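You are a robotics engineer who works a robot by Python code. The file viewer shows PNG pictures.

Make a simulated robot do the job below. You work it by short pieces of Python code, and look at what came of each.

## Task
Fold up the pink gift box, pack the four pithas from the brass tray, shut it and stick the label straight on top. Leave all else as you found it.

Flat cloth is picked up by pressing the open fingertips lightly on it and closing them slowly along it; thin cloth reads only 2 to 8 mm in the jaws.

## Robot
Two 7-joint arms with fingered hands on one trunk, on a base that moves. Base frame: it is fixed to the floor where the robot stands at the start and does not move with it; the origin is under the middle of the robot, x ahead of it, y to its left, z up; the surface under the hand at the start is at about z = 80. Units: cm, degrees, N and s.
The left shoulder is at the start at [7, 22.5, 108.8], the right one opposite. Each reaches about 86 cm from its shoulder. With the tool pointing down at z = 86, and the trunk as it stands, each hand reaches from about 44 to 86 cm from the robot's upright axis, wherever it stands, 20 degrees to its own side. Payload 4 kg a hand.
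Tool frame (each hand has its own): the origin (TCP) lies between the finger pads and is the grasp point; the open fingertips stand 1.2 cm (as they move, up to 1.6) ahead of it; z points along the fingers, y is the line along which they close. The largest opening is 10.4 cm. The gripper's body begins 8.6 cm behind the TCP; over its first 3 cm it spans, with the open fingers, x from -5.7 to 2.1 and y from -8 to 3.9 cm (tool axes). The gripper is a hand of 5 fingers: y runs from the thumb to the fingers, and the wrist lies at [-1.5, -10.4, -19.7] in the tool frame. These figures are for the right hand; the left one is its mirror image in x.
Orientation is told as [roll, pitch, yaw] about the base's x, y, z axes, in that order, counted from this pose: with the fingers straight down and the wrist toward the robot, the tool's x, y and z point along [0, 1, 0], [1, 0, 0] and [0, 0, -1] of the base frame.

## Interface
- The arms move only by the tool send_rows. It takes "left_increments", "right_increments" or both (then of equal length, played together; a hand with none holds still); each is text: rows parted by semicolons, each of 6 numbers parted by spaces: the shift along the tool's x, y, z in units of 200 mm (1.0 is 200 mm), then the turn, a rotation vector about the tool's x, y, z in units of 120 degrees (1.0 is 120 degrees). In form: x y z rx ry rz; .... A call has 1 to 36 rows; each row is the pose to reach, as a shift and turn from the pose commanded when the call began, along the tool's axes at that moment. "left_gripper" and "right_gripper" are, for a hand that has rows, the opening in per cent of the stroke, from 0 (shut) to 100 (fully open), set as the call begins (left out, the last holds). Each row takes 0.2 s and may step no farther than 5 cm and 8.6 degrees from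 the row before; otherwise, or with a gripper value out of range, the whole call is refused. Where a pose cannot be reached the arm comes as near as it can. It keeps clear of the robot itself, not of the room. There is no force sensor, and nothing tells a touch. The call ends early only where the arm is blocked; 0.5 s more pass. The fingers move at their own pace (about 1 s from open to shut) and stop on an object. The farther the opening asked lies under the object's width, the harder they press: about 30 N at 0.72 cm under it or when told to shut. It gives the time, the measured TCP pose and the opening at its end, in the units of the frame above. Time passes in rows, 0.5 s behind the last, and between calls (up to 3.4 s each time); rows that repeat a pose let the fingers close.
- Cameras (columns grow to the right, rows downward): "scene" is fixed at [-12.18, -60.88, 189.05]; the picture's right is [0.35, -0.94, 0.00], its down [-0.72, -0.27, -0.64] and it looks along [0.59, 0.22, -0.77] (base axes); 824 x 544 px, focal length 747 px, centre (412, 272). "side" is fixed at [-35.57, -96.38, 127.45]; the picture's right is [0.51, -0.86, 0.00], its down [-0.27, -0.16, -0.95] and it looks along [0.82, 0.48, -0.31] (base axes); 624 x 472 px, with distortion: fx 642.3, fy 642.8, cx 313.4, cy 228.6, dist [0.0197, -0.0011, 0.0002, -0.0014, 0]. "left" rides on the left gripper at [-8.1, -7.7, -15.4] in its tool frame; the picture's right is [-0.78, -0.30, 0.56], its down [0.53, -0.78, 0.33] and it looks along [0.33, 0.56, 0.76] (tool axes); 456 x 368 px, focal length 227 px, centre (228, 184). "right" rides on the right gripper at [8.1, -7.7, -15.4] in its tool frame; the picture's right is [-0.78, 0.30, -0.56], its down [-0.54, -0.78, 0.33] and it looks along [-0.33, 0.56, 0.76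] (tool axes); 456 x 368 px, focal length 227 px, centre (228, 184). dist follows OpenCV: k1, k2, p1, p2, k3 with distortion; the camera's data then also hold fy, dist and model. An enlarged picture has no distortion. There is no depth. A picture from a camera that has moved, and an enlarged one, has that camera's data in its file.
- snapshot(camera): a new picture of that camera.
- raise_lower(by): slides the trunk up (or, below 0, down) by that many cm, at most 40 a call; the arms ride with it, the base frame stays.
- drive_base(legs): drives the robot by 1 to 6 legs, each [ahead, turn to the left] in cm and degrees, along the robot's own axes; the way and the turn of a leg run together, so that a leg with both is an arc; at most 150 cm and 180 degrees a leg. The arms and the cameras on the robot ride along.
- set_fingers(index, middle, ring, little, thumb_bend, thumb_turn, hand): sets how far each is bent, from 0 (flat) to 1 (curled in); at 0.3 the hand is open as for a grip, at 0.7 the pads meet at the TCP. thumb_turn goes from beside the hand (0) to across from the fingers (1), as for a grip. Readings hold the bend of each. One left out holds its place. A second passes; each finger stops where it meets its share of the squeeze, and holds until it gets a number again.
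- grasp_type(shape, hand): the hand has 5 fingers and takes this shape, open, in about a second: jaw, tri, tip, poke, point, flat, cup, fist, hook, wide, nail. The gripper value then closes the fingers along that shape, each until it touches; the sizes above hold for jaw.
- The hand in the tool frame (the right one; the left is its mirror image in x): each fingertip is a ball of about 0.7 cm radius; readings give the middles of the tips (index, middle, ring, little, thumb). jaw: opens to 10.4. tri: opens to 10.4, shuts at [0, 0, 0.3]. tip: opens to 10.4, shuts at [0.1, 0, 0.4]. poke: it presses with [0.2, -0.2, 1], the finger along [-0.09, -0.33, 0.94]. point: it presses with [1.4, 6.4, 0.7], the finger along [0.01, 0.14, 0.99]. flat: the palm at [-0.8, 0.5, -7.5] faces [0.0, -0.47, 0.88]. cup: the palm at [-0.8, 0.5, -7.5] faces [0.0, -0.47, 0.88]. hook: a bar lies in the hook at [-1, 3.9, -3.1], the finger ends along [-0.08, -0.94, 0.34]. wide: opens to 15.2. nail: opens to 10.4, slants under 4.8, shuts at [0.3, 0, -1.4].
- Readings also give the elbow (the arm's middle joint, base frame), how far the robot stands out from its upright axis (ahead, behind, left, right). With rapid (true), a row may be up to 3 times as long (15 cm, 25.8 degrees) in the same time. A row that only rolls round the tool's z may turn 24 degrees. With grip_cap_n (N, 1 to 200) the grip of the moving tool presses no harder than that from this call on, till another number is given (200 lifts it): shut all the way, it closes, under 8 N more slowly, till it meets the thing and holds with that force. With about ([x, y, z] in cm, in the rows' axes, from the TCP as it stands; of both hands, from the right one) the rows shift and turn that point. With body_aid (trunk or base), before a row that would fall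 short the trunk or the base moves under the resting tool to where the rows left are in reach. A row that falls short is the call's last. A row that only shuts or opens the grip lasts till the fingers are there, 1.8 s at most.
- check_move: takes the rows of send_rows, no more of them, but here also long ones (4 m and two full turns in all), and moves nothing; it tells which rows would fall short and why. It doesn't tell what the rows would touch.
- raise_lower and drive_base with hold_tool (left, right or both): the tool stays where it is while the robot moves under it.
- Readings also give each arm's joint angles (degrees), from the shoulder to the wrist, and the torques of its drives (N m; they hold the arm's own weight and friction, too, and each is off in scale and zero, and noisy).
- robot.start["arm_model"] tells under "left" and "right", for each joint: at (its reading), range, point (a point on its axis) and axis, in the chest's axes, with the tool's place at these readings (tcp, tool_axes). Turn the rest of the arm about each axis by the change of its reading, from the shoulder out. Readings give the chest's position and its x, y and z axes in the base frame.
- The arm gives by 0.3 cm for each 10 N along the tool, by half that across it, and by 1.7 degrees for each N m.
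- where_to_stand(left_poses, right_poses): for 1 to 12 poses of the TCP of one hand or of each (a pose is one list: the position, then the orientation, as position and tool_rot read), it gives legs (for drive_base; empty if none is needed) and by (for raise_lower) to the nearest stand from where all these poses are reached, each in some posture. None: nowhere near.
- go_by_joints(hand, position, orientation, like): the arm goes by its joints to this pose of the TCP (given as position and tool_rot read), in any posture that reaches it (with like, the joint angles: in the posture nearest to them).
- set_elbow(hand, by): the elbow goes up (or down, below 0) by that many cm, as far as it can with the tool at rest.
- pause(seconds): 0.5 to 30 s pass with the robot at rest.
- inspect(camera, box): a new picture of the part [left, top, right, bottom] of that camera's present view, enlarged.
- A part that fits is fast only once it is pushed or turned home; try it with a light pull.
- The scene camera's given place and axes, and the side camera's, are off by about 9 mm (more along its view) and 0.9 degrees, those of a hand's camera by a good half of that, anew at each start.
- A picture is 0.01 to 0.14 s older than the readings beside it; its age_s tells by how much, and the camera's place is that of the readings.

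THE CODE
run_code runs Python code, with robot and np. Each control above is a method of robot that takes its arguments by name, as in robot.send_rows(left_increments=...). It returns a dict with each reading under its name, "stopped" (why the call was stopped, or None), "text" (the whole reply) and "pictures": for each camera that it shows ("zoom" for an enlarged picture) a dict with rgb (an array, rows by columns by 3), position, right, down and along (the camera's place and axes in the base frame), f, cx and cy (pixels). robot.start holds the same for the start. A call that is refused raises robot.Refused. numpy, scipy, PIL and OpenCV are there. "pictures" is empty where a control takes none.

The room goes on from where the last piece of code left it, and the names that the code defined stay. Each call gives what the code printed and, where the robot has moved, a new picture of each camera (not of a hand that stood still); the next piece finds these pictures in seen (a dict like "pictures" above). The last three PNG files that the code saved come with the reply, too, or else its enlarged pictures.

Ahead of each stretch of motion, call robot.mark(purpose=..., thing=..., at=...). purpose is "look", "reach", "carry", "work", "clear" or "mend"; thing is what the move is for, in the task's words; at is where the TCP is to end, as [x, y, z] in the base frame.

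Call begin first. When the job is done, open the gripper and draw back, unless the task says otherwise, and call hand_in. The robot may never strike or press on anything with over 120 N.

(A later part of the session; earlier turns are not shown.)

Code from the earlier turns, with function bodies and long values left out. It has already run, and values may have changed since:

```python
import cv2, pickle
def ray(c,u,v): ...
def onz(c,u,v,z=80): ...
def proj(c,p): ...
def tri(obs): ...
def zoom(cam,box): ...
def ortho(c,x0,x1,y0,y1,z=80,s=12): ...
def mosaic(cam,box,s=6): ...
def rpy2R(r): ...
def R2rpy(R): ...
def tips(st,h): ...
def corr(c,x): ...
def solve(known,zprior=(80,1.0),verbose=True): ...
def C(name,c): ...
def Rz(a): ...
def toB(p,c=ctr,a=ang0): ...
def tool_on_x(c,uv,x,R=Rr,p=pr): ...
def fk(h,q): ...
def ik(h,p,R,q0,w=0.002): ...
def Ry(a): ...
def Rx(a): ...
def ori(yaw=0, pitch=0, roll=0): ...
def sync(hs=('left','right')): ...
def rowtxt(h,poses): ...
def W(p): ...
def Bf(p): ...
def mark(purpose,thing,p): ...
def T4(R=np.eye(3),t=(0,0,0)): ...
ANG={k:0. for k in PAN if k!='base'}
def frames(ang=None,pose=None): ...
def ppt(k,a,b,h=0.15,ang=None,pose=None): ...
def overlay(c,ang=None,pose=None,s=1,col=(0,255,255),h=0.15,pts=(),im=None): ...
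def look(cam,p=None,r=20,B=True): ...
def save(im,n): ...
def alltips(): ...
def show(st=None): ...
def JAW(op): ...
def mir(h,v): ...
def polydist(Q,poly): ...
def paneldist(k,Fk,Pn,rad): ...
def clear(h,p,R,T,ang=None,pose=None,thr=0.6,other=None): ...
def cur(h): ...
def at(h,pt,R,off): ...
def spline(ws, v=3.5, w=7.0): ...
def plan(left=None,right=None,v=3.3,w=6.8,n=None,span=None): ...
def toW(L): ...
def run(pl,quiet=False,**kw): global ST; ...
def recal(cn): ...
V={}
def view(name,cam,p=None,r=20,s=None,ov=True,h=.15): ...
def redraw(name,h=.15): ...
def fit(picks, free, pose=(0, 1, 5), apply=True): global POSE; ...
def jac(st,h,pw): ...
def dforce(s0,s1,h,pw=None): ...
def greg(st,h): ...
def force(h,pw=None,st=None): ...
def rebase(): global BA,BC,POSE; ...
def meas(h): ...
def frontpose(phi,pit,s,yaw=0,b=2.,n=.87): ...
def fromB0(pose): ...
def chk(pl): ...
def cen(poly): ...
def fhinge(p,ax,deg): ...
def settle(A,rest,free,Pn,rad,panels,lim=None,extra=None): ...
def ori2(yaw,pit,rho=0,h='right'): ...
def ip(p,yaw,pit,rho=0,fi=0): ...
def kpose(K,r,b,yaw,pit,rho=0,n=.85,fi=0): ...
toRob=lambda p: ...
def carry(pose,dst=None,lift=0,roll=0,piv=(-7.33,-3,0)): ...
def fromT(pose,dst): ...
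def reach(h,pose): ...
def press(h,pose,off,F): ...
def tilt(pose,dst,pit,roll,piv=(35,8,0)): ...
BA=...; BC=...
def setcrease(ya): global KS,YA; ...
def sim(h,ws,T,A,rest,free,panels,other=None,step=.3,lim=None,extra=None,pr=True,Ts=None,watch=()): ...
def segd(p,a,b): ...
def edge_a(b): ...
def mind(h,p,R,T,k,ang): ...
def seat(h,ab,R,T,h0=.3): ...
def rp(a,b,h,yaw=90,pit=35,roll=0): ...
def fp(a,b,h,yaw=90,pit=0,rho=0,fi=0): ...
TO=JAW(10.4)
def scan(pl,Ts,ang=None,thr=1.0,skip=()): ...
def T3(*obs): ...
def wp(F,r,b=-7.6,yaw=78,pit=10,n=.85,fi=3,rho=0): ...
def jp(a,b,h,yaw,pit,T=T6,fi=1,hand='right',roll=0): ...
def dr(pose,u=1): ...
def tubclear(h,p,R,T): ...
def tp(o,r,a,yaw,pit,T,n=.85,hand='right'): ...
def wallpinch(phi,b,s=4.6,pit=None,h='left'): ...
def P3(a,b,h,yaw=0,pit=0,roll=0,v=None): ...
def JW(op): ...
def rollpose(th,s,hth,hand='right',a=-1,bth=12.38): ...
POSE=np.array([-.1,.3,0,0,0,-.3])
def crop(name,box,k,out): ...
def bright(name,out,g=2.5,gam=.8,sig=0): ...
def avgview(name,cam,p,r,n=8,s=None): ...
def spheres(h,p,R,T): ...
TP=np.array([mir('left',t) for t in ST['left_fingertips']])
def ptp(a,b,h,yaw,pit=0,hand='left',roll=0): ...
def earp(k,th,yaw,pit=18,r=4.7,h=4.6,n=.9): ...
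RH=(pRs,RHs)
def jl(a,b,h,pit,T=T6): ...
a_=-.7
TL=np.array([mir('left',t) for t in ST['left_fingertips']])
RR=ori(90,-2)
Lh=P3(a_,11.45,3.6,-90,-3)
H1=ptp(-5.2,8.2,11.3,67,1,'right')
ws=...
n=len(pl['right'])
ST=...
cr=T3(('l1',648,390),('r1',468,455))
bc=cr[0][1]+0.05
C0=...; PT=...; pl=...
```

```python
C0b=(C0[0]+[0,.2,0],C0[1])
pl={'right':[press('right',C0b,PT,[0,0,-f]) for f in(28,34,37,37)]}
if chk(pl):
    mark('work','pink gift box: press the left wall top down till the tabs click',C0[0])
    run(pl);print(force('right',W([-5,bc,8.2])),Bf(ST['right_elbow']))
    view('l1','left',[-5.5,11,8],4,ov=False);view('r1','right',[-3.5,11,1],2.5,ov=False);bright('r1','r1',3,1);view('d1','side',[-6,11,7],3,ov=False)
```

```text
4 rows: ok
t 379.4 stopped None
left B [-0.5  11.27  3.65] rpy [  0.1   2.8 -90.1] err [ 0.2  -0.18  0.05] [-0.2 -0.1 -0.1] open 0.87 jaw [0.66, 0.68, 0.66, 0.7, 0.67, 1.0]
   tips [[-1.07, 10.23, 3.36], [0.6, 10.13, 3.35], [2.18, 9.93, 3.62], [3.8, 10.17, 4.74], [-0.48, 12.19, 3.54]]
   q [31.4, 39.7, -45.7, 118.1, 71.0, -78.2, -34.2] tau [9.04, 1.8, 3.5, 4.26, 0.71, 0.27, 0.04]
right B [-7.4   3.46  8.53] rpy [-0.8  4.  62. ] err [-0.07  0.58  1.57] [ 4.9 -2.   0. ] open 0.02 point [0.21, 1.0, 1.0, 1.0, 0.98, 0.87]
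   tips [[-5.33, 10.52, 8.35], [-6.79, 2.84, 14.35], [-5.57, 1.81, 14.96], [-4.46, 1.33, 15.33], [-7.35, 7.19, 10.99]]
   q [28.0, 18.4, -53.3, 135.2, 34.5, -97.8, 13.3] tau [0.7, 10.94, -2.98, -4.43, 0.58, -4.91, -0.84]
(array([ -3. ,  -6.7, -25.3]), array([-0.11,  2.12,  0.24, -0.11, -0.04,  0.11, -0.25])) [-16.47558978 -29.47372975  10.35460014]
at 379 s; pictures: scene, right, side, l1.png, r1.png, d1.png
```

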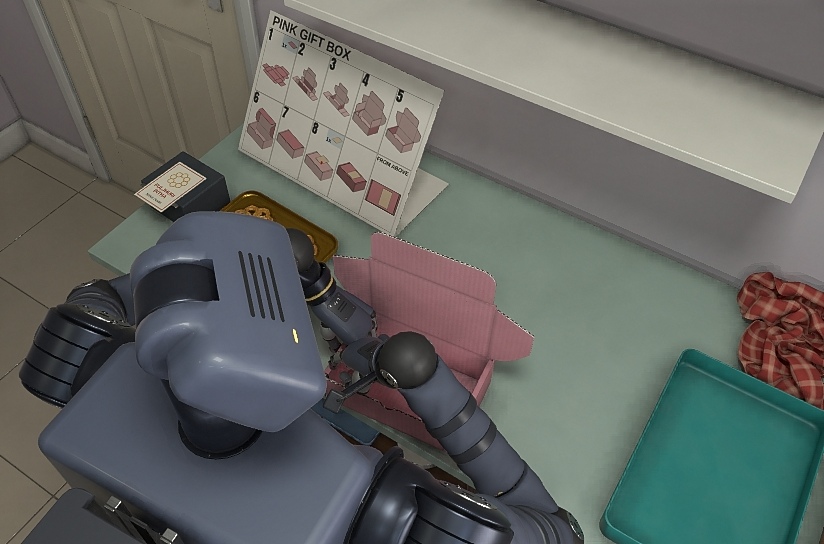

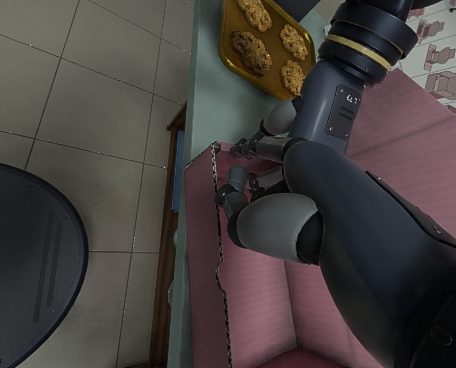

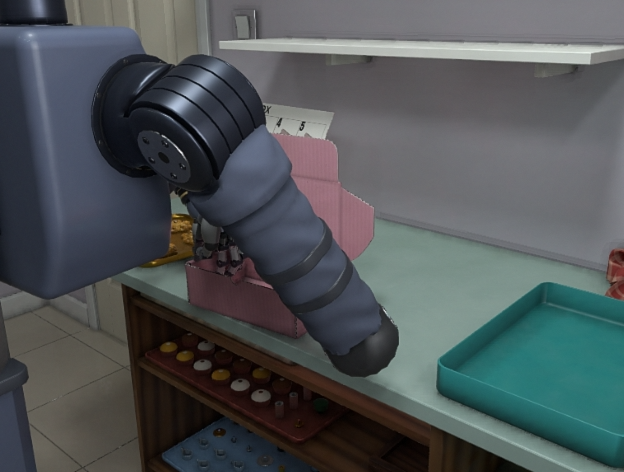

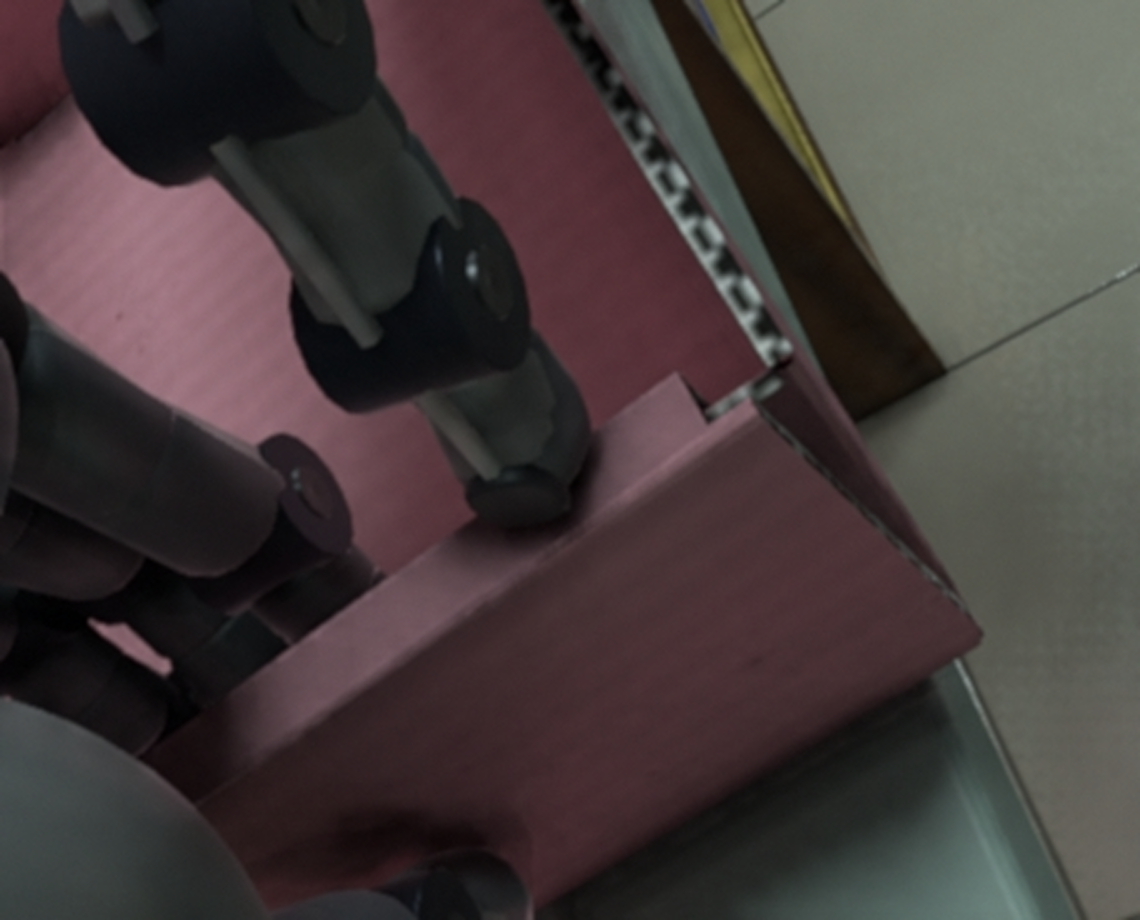

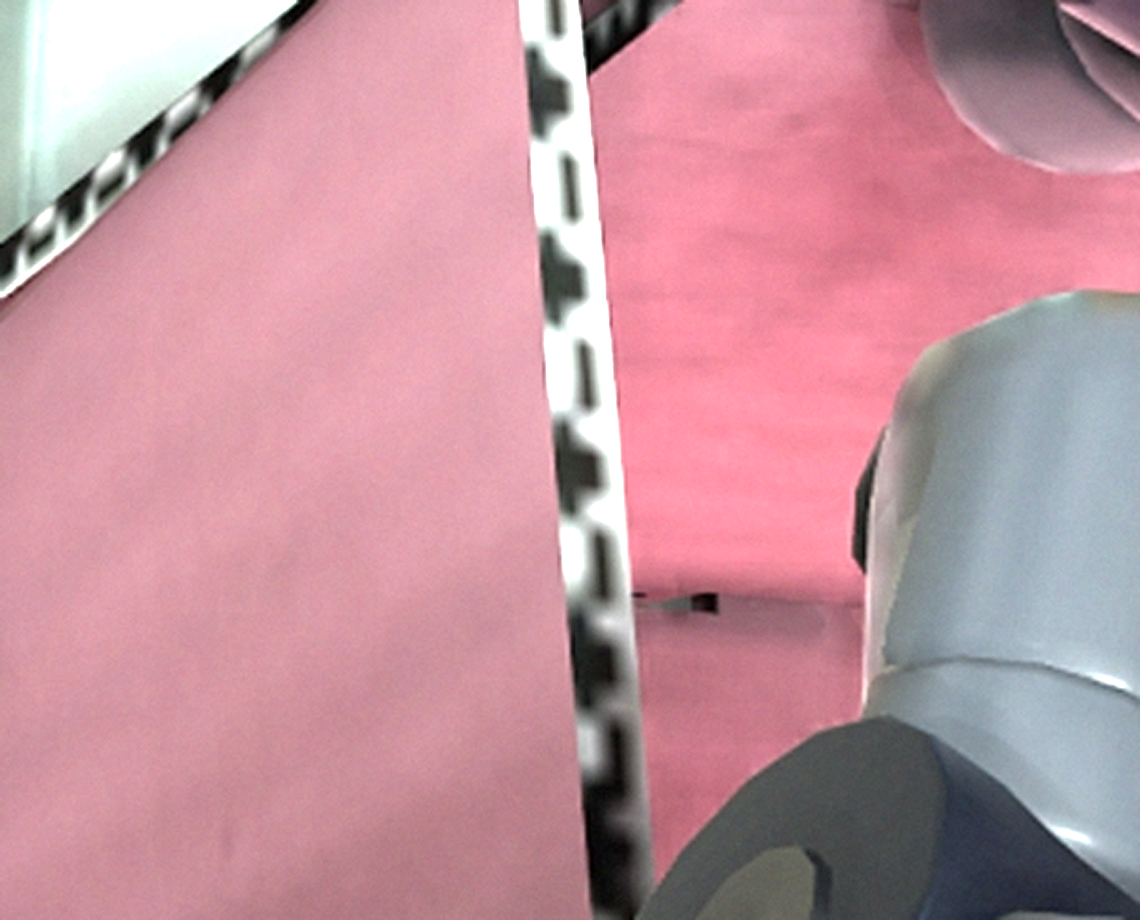

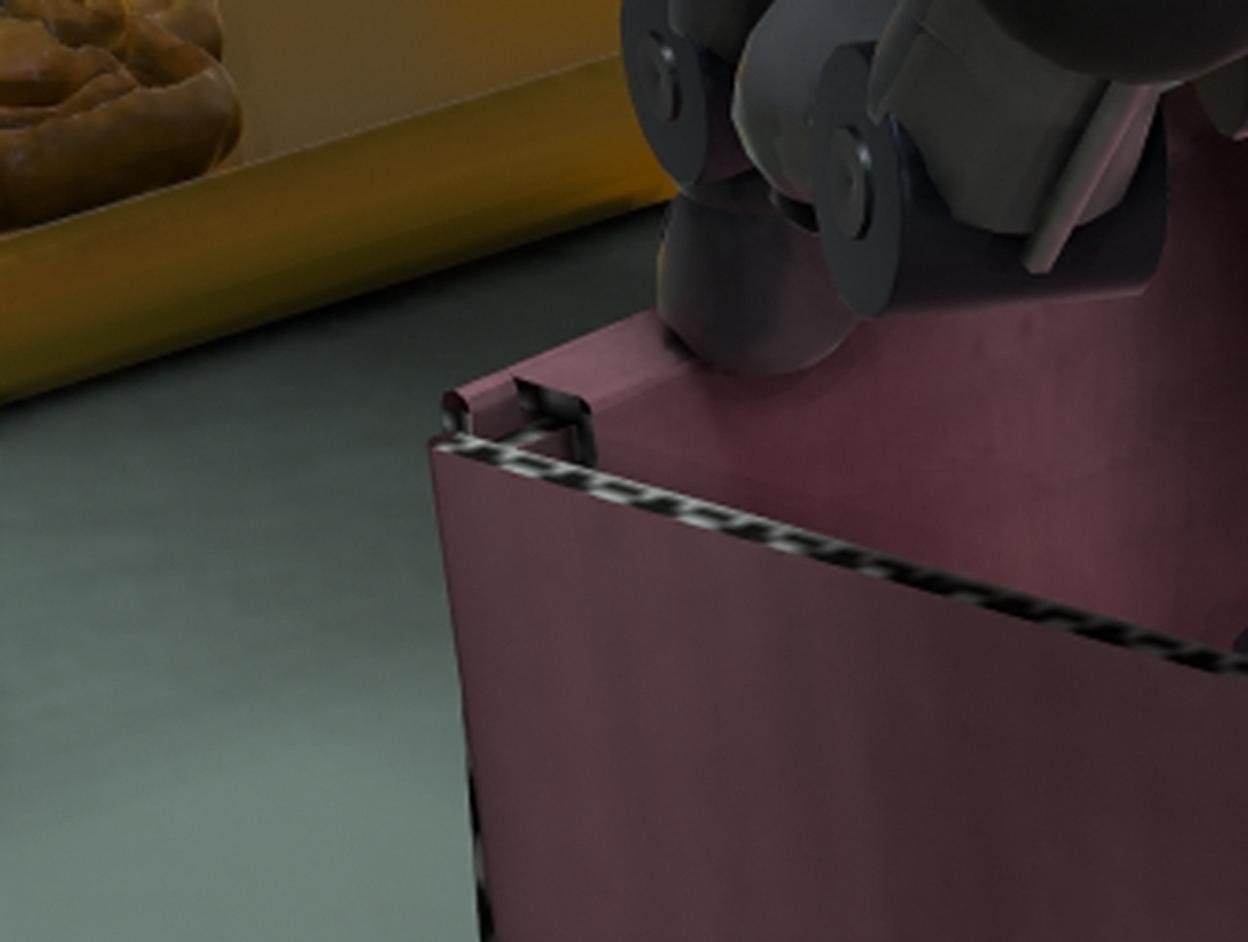

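```python
m=mosaic('scene',(236,8,452,238),5);save(m['rgb'],'card')
view('r1','right',[12,38,1],15,ov=False)
```

```text
at 379 s; pictures: card.png, r1.png
```

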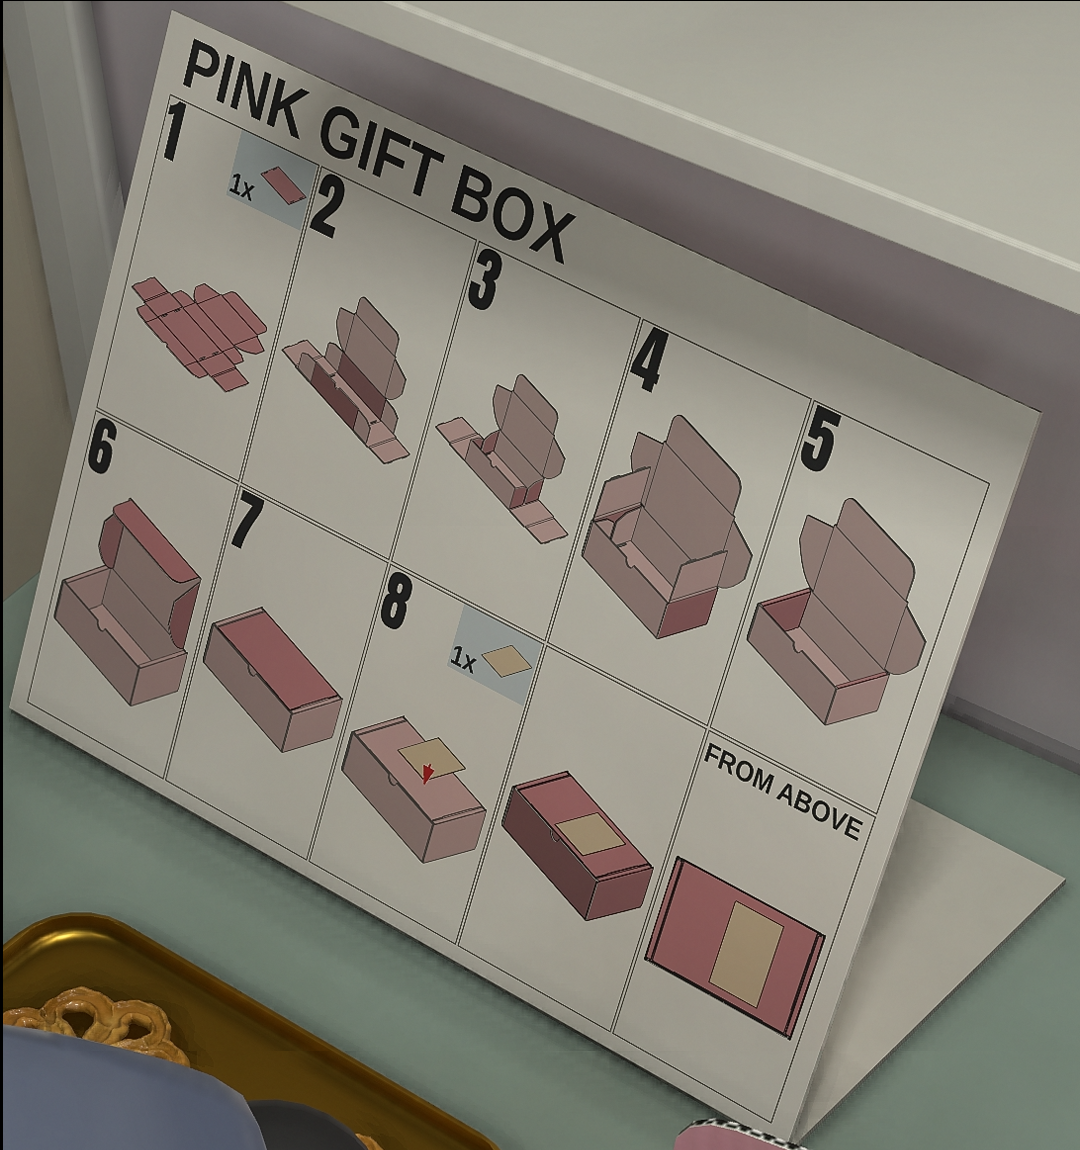

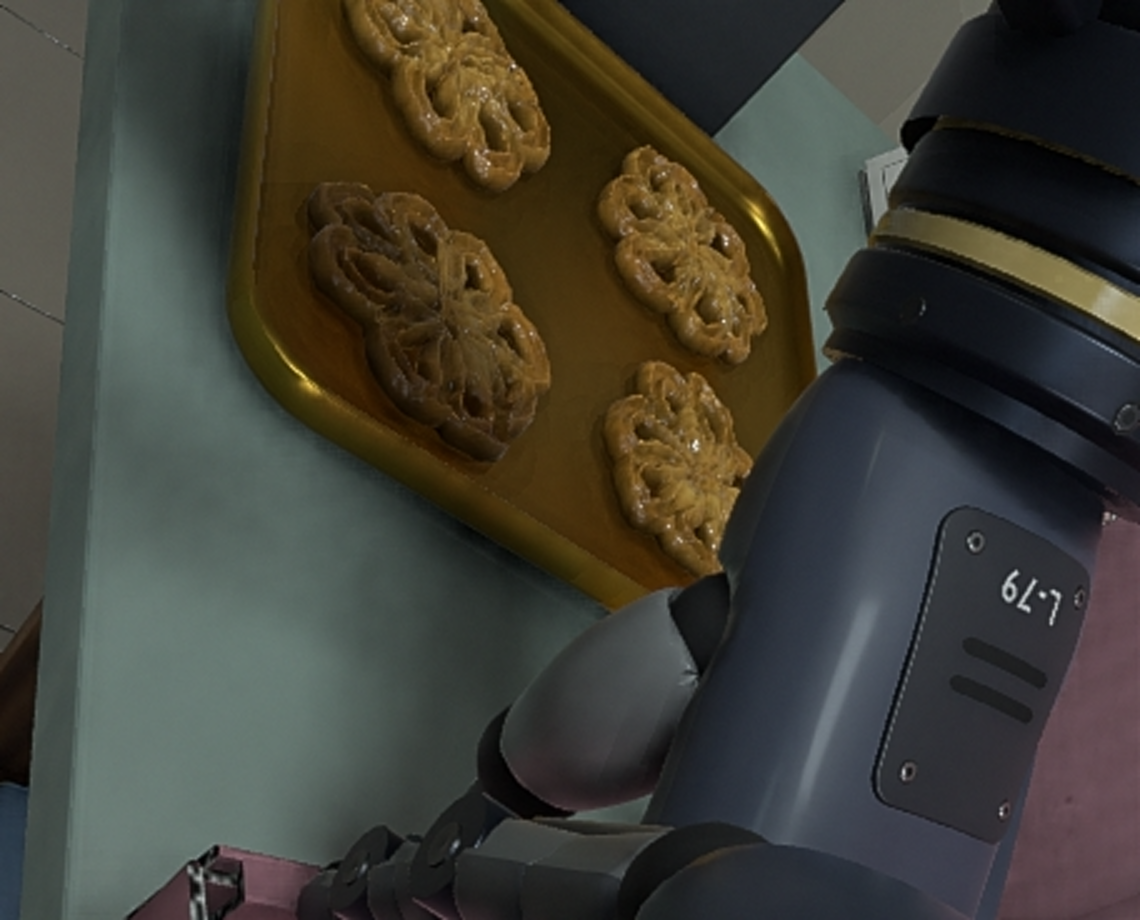

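```python
o=ortho(V['r1'][0],46,80,-16,16,z=81,s=26);save(o,'o1')
ANG.update(rL=89,iL=91,F=84,K=88)
PT=np.array([1.42,6.3,-0.03]);TP[0]=PT
RW=ptp(9,-22,16,80,14,'right')
ws=[press('right',C0b,PT,[0,0,-15]),ptp(-5.1,10.8,9.8,62,-3,'right'),ptp(-5,7,12.3,68,0,'right'),ptp(-2.5,-4,14,77,6,'right'),ptp(3,-15,15.5,80,11,'right'),RW]
pl=plan(right=ws);n=len(pl['right'])
Ld=P3(a_+7.2,11.4,3.75,-90,-3)
ll=plan(left=[Ld],n=n-4)['left'];pl['left']=[Lh]*4+ll
print([reach('right',x) for x in pl['right']],n)
if chk(pl):
    mark('carry','pink gift box: slide it in from the table edge',Ld[0])
    run(pl,left_gripper=0,grip_cap_n=22);print(Bf(ST['right_elbow']),Bf(ST['left_elbow']))
    POSE[0]=7.1
    view('s1','scene',[7,2,8],20);view('l1','left',[4,2,3],14)
```

```text
[29.4, 28.4, 27.0, 26.6, 27.0, 28.1, 29.8, 31.6, 33.9, 36.6, 39.4, 42.3, 45.4, 47.1] 14
14 rows: ok
t 383.4 stopped None
left B [ 6.57 11.38  3.72] rpy [  0.    2.8 -90.1] err [ 0.07 -0.02 -0.03] [-0.2  0.  -0.1] open 0.63 jaw [0.67, 0.7, 0.69, 0.7, 0.68, 1.0]
   tips [[6.0, 10.35, 3.43], [7.64, 10.44, 3.53], [9.28, 10.43, 3.82], [10.86, 10.52, 5.0], [6.63, 12.19, 3.53]]
   q [38.7, 34.1, -45.7, 103.5, 74.4, -80.1, -41.7] tau [12.01, 1.91, 5.13, 4.0, 0.31, 0.56, -0.04]
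right B [  9.15 -28.17  14.47] rpy [  0.1 -14.1  80.1] err [-0.19  0.09  0.03] [0.1 0.1 0.1] open 9.6 point [0.29, 1.0, 1.0, 1.0, 0.98, 0.87]
   tips [[8.84, -21.94, 16.02], [9.7, -30.35, 19.91], [11.16, -31.12, 20.36], [12.35, -31.34, 20.72], [7.89, -25.67, 17.8]]
   q [26.7, 50.4, -7.0, 93.9, 101.4, -91.7, -60.7] tau [10.22, 14.89, 4.86, 1.9, 0.75, 0.53, -0.1]
[-20.87823719 -45.74930949  19.78460014] [-13.70406602  41.67942588  16.69460014]
at 383 s; pictures: scene, right, left, side, o1.png, s1.png, l1.png
```

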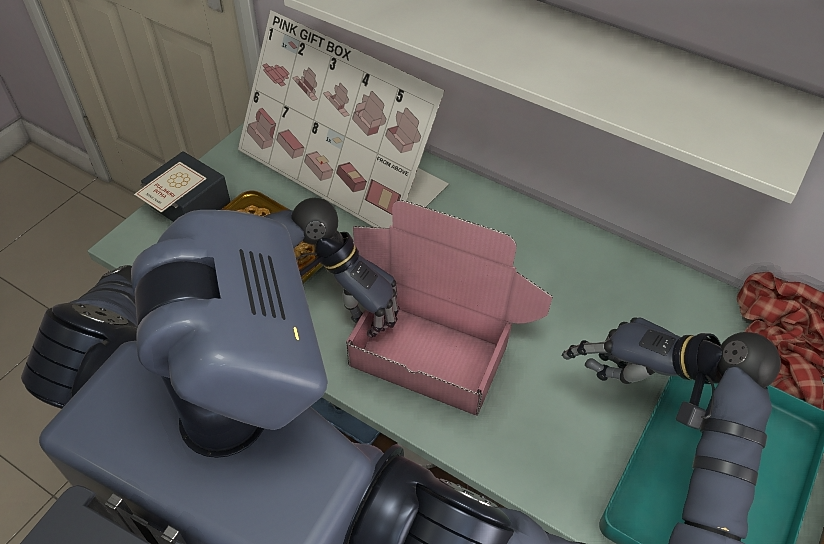

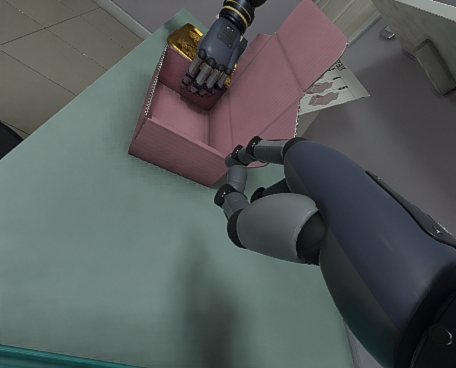

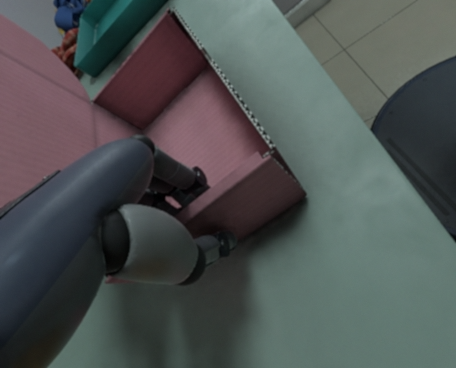

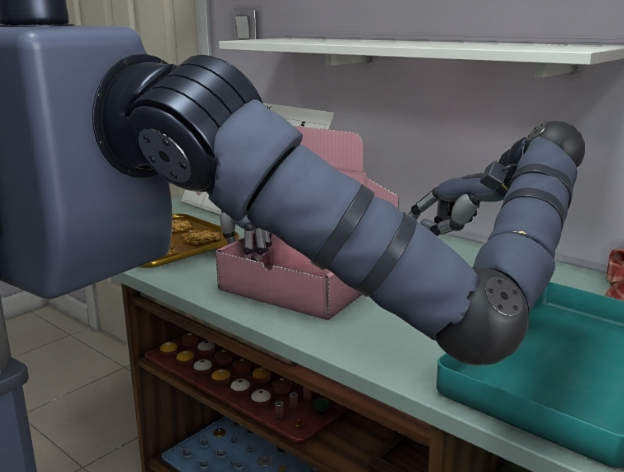

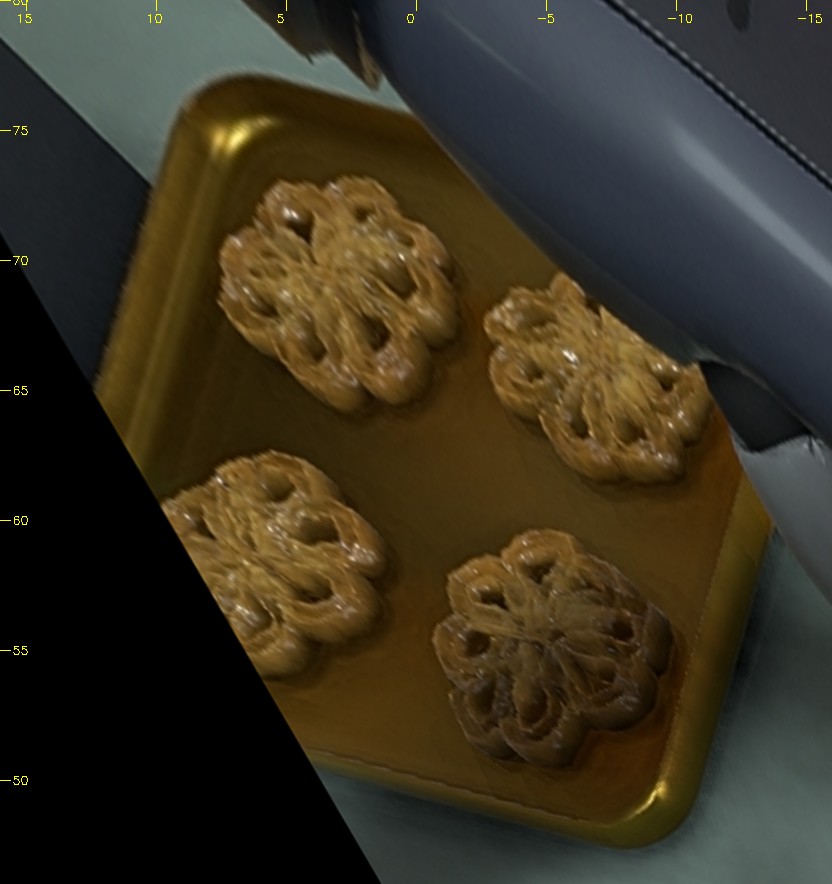

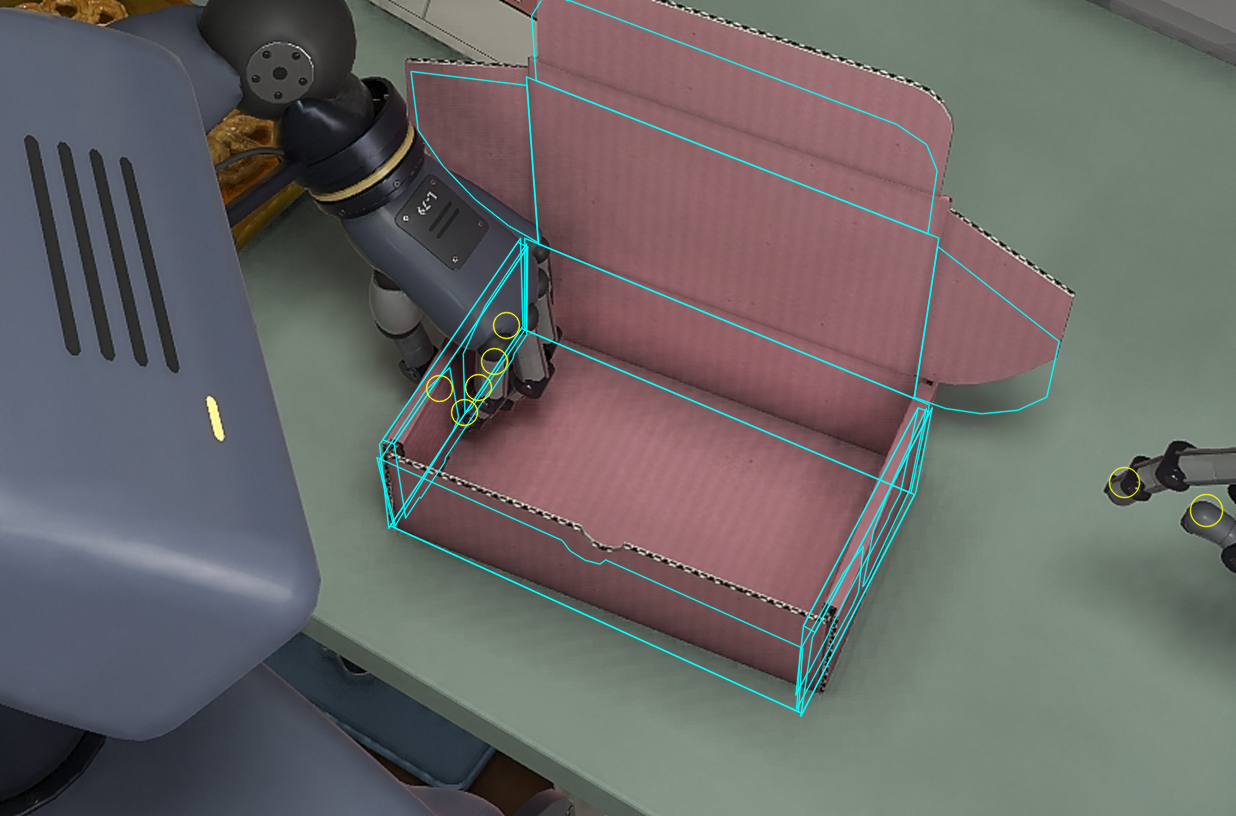

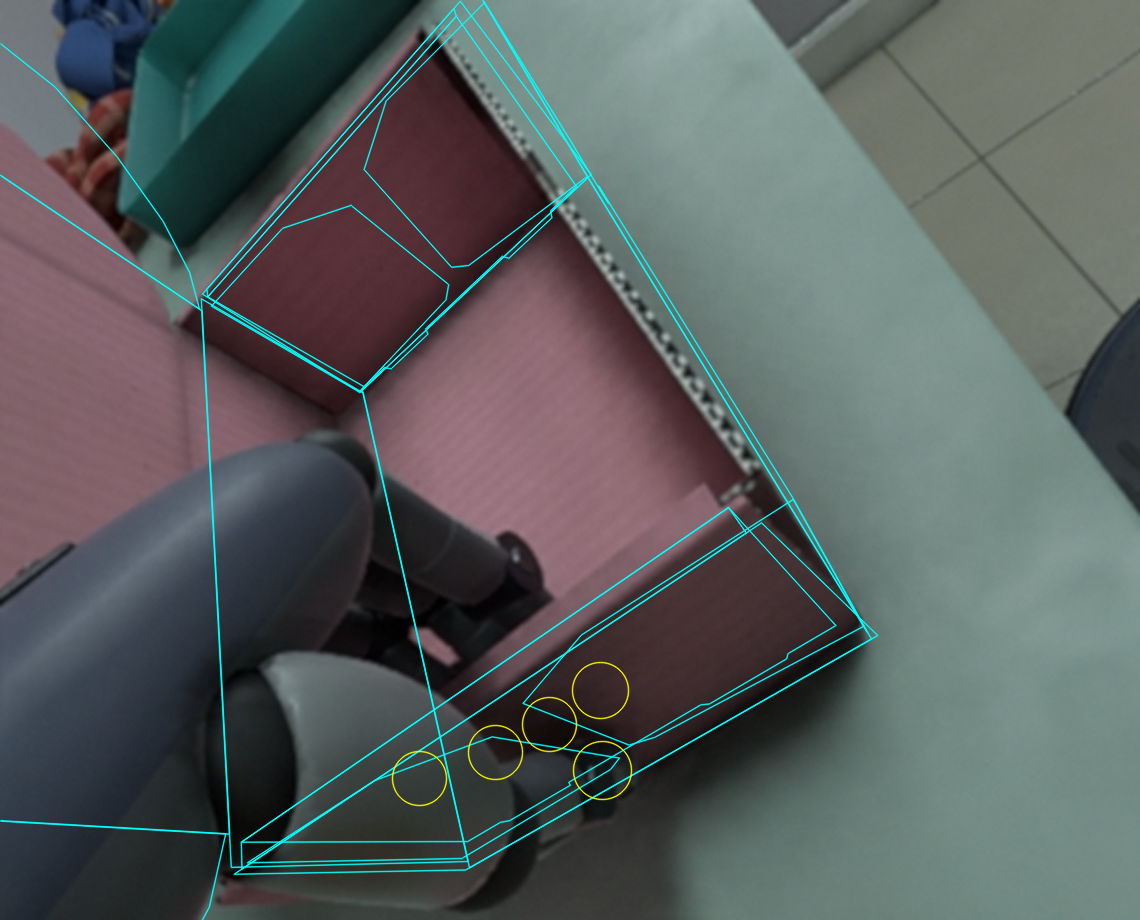

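```python
fit([('s1','F',(-14.57,-11.2,.15),(826,618)),('s1','oR',(-7.2,-11.5,.15),(822,691)),('s1','F',(-14.57,11.2,.15),(388,452)),('s1','K',(14.7,-11.2),(932,384)),('s1','lid',(28.45,-10.5),(948,199)),('s1','lid',(28.45,10.5),(528,58)),('s1','wR',(25.43,-17),(1073,294)),('s1','wL',(25.43,17),(408,60)),('s1','base',(6.9,-10.75,.3),(884,455)),
('l1','F',(-14.57,-11.2,.15),(424,34)),('l1','oL',(-7.2,11.5,.15),(867,634)),('l1','oL',(-7.2,19.17,.15),(743,497)),('l1','base',(6.9,-10.75,.3),(338,413))],['F','K','lid','wR','wL'])
rebase();show()
PW={1:(55.2,-5.2),2:(58.3,5.7),3:(65.9,-7.1),4:(68.8,3.0)}
PB={k:Bf([*v,80.1]) for k,v in PW.items()};print({k:v.round(1) for k,v in PB.items()})
pL,RL=cur('left')
HV=P3(PB[2][0]-1.0,PB[2][1]-0.5,10.5,-58,0)
ws=[(pL+[0,0,3.5],RL),P3(-0.8,12.2,9.5,-90,-1),P3(-0.5,16,13,-87,0),P3(0,25,14,-78,0),P3(0.3,36,12.5,-66,0),HV]
pl=plan(left=ws);pl['left']=[(pL+[0,0,.1],RL),(pL+[0,0,.35],RL)]+pl['left']
scan(pl,{'left':JAW(8),'right':TP},thr=0.9);print([reach('left',x) for x in pl['left']]);chk(pl)
```

```text
pose [7.99 0.05 0.   0.   0.   3.58] {'F': 86.7, 'K': 90.0, 'lid': -1.3, 'wR': 4.3, 'wL': -1.0} res [0.04 0.09 0.22 0.25 0.05 0.05 0.1  0.02 1.08 0.36 0.25 0.23 0.61]
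box [ 53.88 -39.38  79.79] -2.38
t 383.4 stopped None
left B [-0.71 11.4   3.72] rpy [  0.    2.8 -93.7] err [ 0.07 -0.02 -0.03] [-0.2  0.  -0.1] open 0.63 jaw [0.67, 0.7, 0.69, 0.7, 0.68, 1.0]
   tips [[-1.34, 10.41, 3.43], [0.3, 10.39, 3.53], [1.94, 10.28, 3.82], [3.52, 10.27, 5.0], [-0.6, 12.21, 3.53]]
   q [38.7, 34.1, -45.7, 103.5, 74.4, -80.1, -41.7] tau [12.01, 1.91, 5.13, 4.0, 0.31, 0.56, -0.04]
right B [ -0.61 -28.24  14.47] rpy [  0.1 -14.1  76.5] err [-0.18  0.1   0.03] [0.1 0.1 0.1] open 9.6 point [0.29, 1.0, 1.0, 1.0, 0.98, 0.87]
   tips [[-0.53, -22.0, 16.02], [-0.19, -30.44, 19.91], [1.22, -31.3, 20.36], [2.39, -31.6, 20.72], [-1.71, -25.66, 17.8]]
   q [26.7, 50.4, -7.0, 93.9, 101.4, -91.7, -60.7] tau [10.22, 14.89, 4.86, 1.9, 0.75, 0.53, -0.1]
{1: array([-0.1, 34.2,  0.3]), 2: array([ 2.5, 45.2,  0.3]), 3: array([10.7, 32.8,  0.3]), 4: array([13.1, 43. ,  0.3])}
[42.6, 42.5, 42.1, 41.0, 39.8, 39.3, 39.0, 38.8, 39.0, 39.3, 39.8, 40.5, 41.6, 43.0, 44.7, 45.7]
16 rows: ok
at 383 s; pictures: scene, side
```

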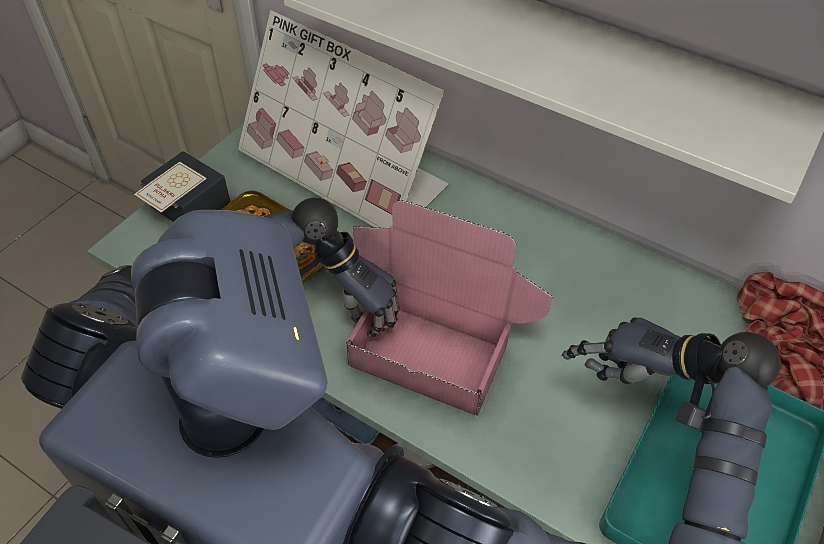

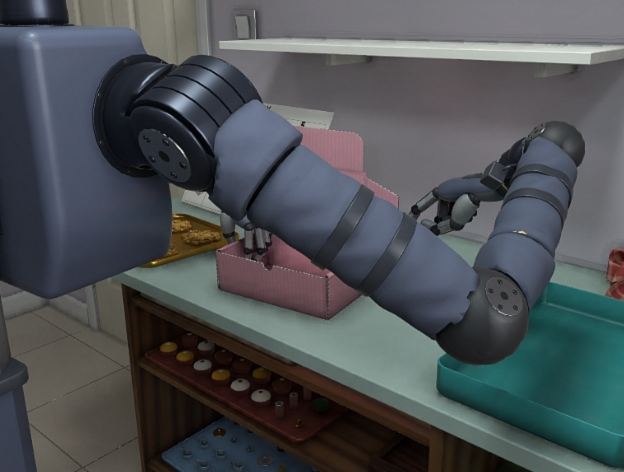

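```python
mark('reach','pitha (near left on the brass tray)',HV[0])
if run(pl,quiet=True,left_gripper=100):
    ST=robot.grasp_type(shape='tri',hand='left');show();print(ST['left_fingertips'],Bf(ST['left_elbow']))
    c=look('left');V['l0']=(c,2.5)
    mL=mosaic('left',(60,20,456,368),4);save(mL['rgb'],'l0')
    view('s1','scene',[0,4,4],13)
```

```text
t 388.0 stopped None
left B [ 1.7  44.77 10.44] rpy [ -0.1  -0.1 -58. ] err [ 0.16  0.04 -0.06] [-0.1  0.  -0. ] open 9.77 tri [0.3, 0.3, 0.92, 0.92, 0.33, 0.97]
   tips [[3.99, 39.32, 10.13], [5.57, 40.19, 10.05], [3.39, 46.78, 15.38], [4.3, 47.54, 15.92], [-1.58, 49.89, 10.2]]
   q [8.3, 74.9, -7.7, 95.8, 103.7, -67.8, -51.9] tau [7.37, 12.18, 6.61, 1.48, 0.44, 0.4, -0.04]
right B [ -0.61 -28.23  14.47] rpy [  0.1 -14.1  76.5] err [-0.18  0.11  0.03] [0.1 0.1 0.1] open 9.6 point [0.29, 1.0, 1.0, 1.0, 0.98, 0.87]
   tips [[-0.53, -21.99, 16.02], [-0.19, -30.43, 19.91], [1.22, -31.29, 20.36], [2.39, -31.59, 20.72], [-1.71, -25.65, 17.8]]
   q [26.7, 50.4, -7.0, 93.9, 101.4, -91.7, -60.7] tau [10.4, 14.37, 4.82, 2.0, 0.75, 0.55, -0.1]
[[-0.94, 5.84, 0.33], [0.86, 5.94, 0.4], [2.49, -0.8, -4.94], [3.66, -0.96, -5.48], [-0.07, -6.08, 0.23]] [-33.41264555  58.73351428  29.65460014]
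at 403 s; pictures: scene, left, side, l0.png, s1.png
```

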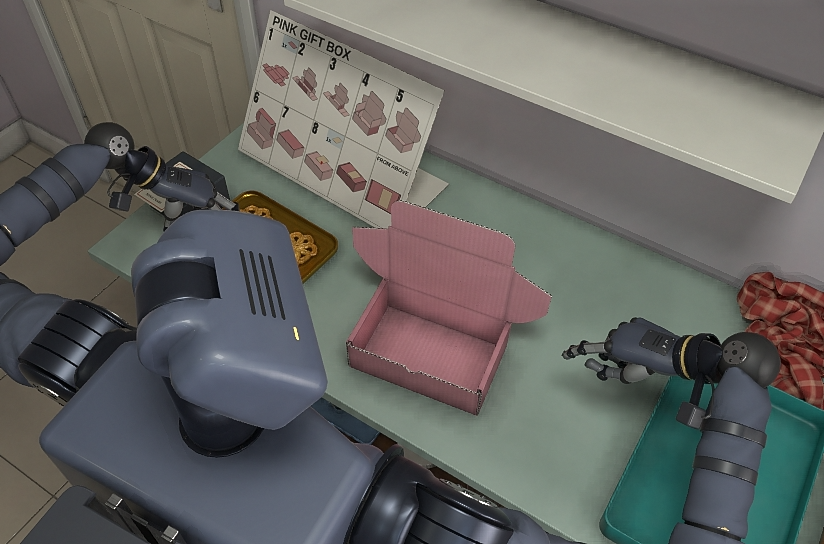

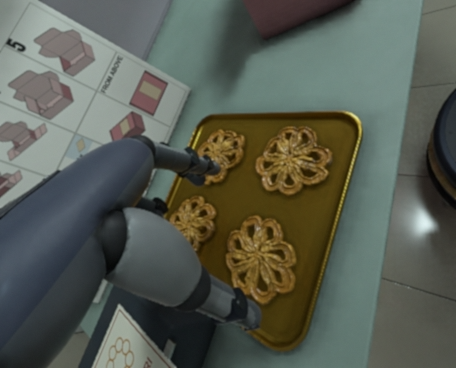

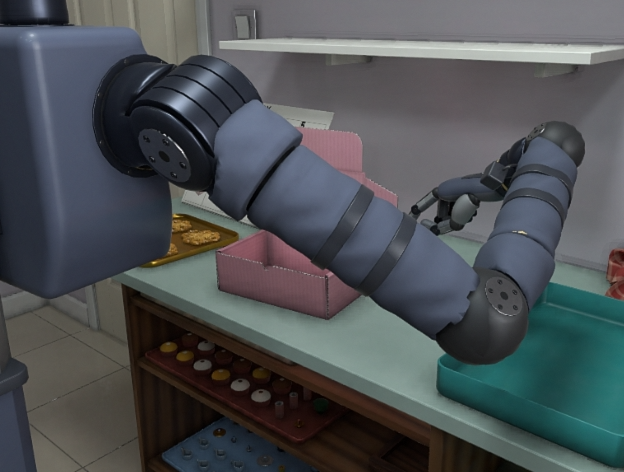

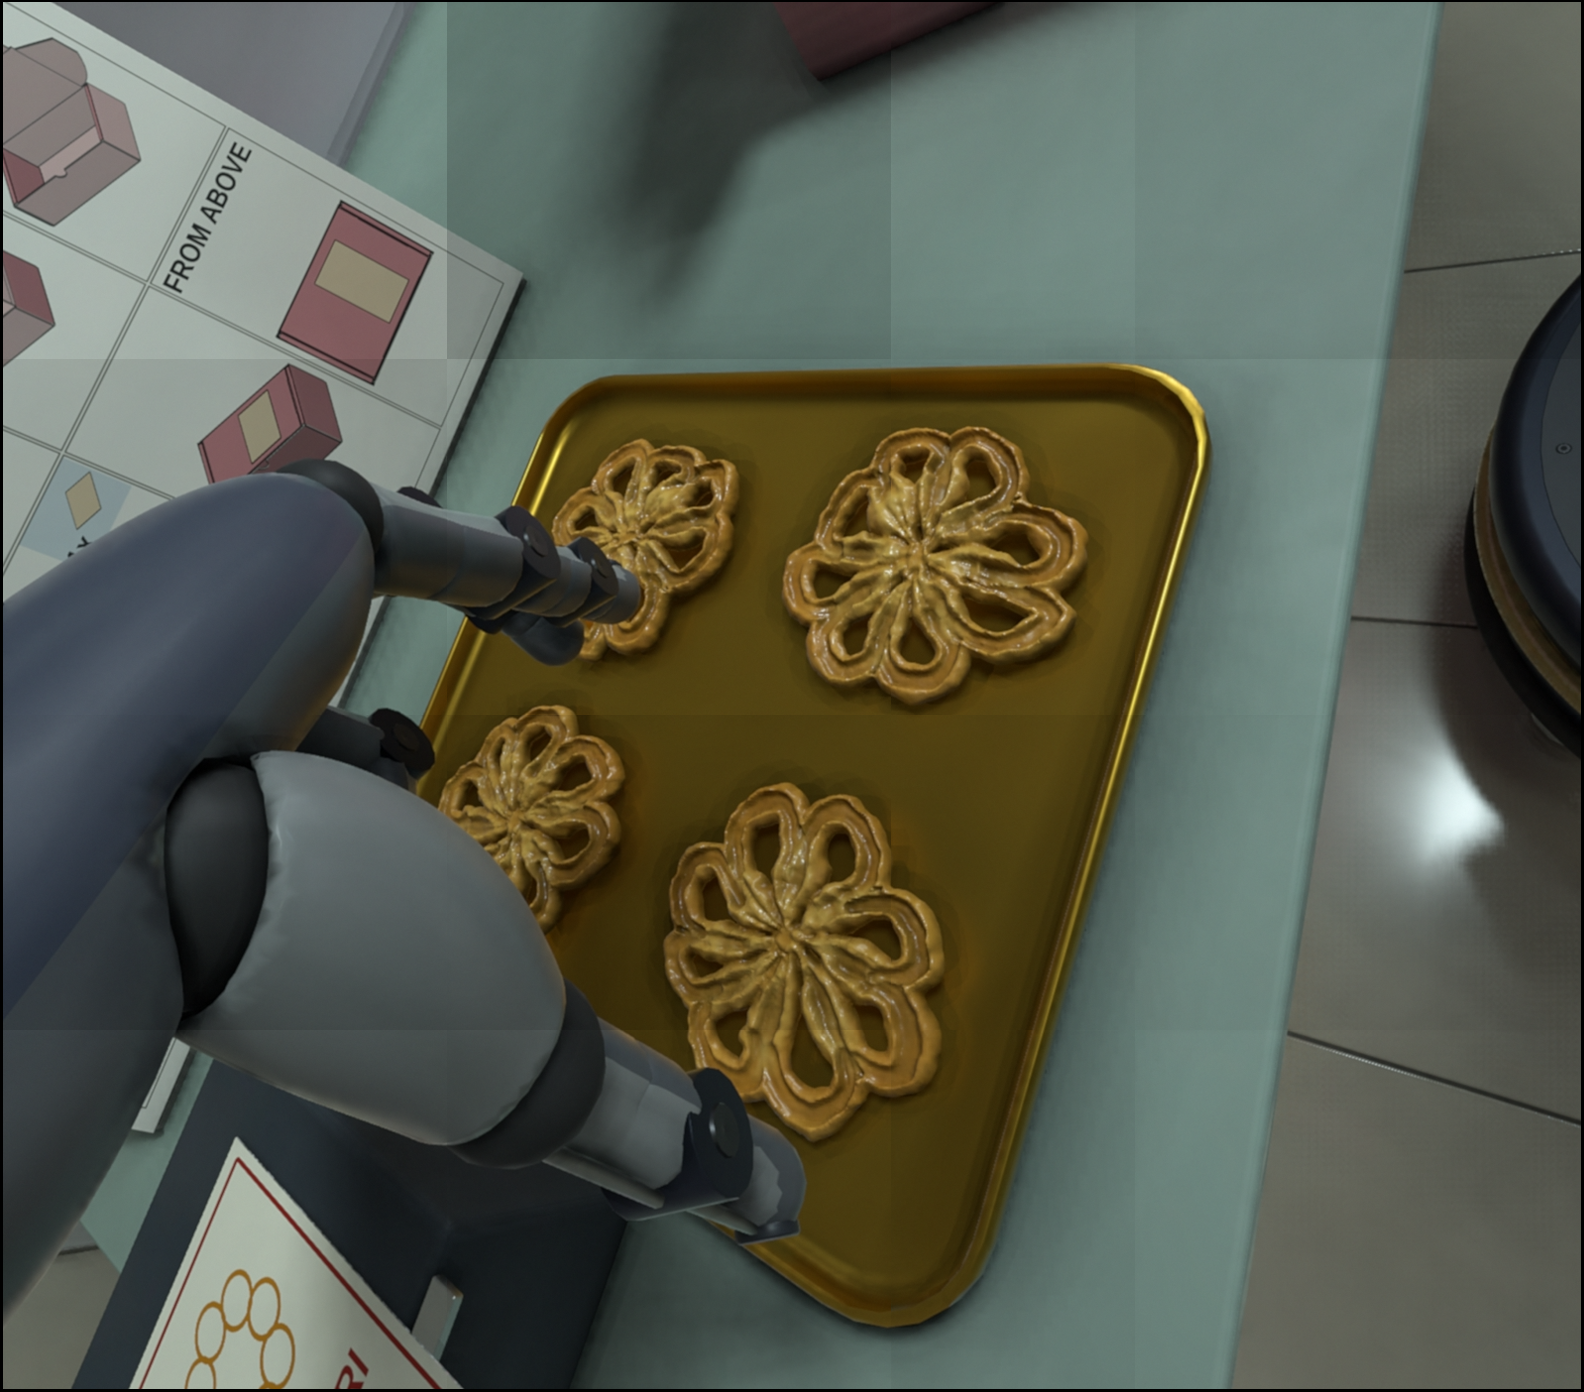

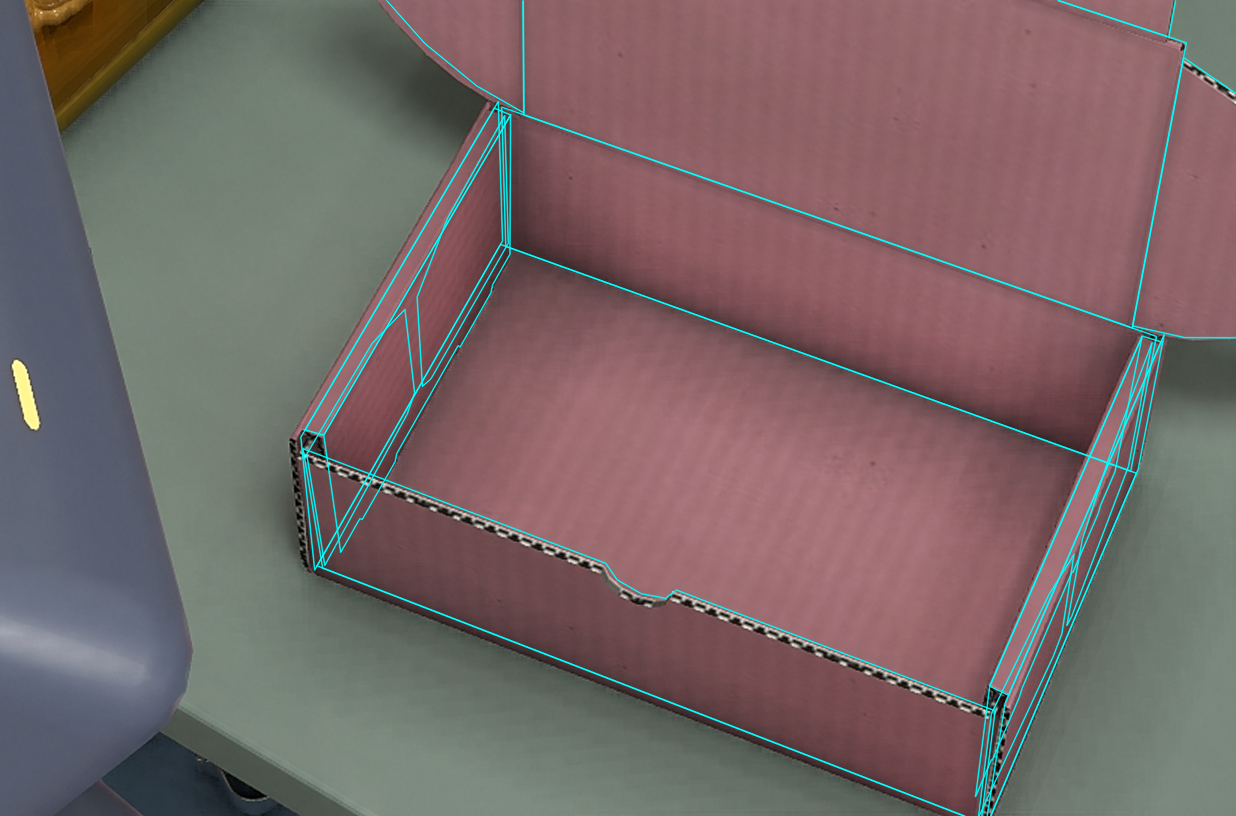

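```python
V['mL']=(mL,1)
for nm,o in (('P1',(('mL',918,552),('r1',447,322))),('P2',(('mL',785,942),('r1',455,70))),('P4',(('mL',514,824),('r1',690,255))),('P3',(('mL',625,538),('r1',693,480)))): print(nm,T3(*o))
def orthoB(c,a0,a1,b0,b1,h,s=30):
    As=np.arange(a1,a0,-1/s);Bs=np.arange(b1,b0,-1/s);A_,B_=np.meshgrid(As,Bs,indexing='ij')
    q=np.stack([A_,B_,np.full_like(A_,h)],-1)@Rz(BA).T+BC-c['position']
    w=q@c['along'];u=c['cx']+c['f']*(q@c['right'])/w;v=c['cy']+c.get('fy',c['f'])*(q@c['down'])/w
    im=cv2.remap(np.ascontiguousarray(c['rgb']),(u-.5).astype(np.float32),(v-.5).astype(np.float32),cv2.INTER_CUBIC)
    for x in range(int(np.ceil(a0/2))*2,int(a1)+1,2):
        r=int((a1-x)*s);cv2.line(im,(0,r),(10,r),(255,255,0),1);cv2.putText(im,str(x),(12,r+4),0,0.4,(255,255,0),1)
    for y in range(int(np.ceil(b0/2))*2,int(b1)+1,2):
        r=int((b1-y)*s);cv2.line(im,(r,0),(r,10),(255,255,0),1);cv2.putText(im,str(y),(r-10,22),0,0.4,(255,255,0),1)
    return im
save(orthoB(mL,-9,23,24,56,0.9),'o1')
avgview('s2','scene',[0,10.7,1],5,n=2);bright('s2','c1',2,1)
```

```text
P1 (array([ 0.39, 34.46,  1.09]), [0.09, 0.09])
P2 (array([ 3.59, 46.5 ,  0.58]), [0.1, 0.1])
P4 (array([14.73, 43.94,  0.93]), [0.43, 0.43])
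P3 (array([11.59, 32.85,  1.19]), [0.62, 0.62])
at 406 s; pictures: o1.png, c1.png
```

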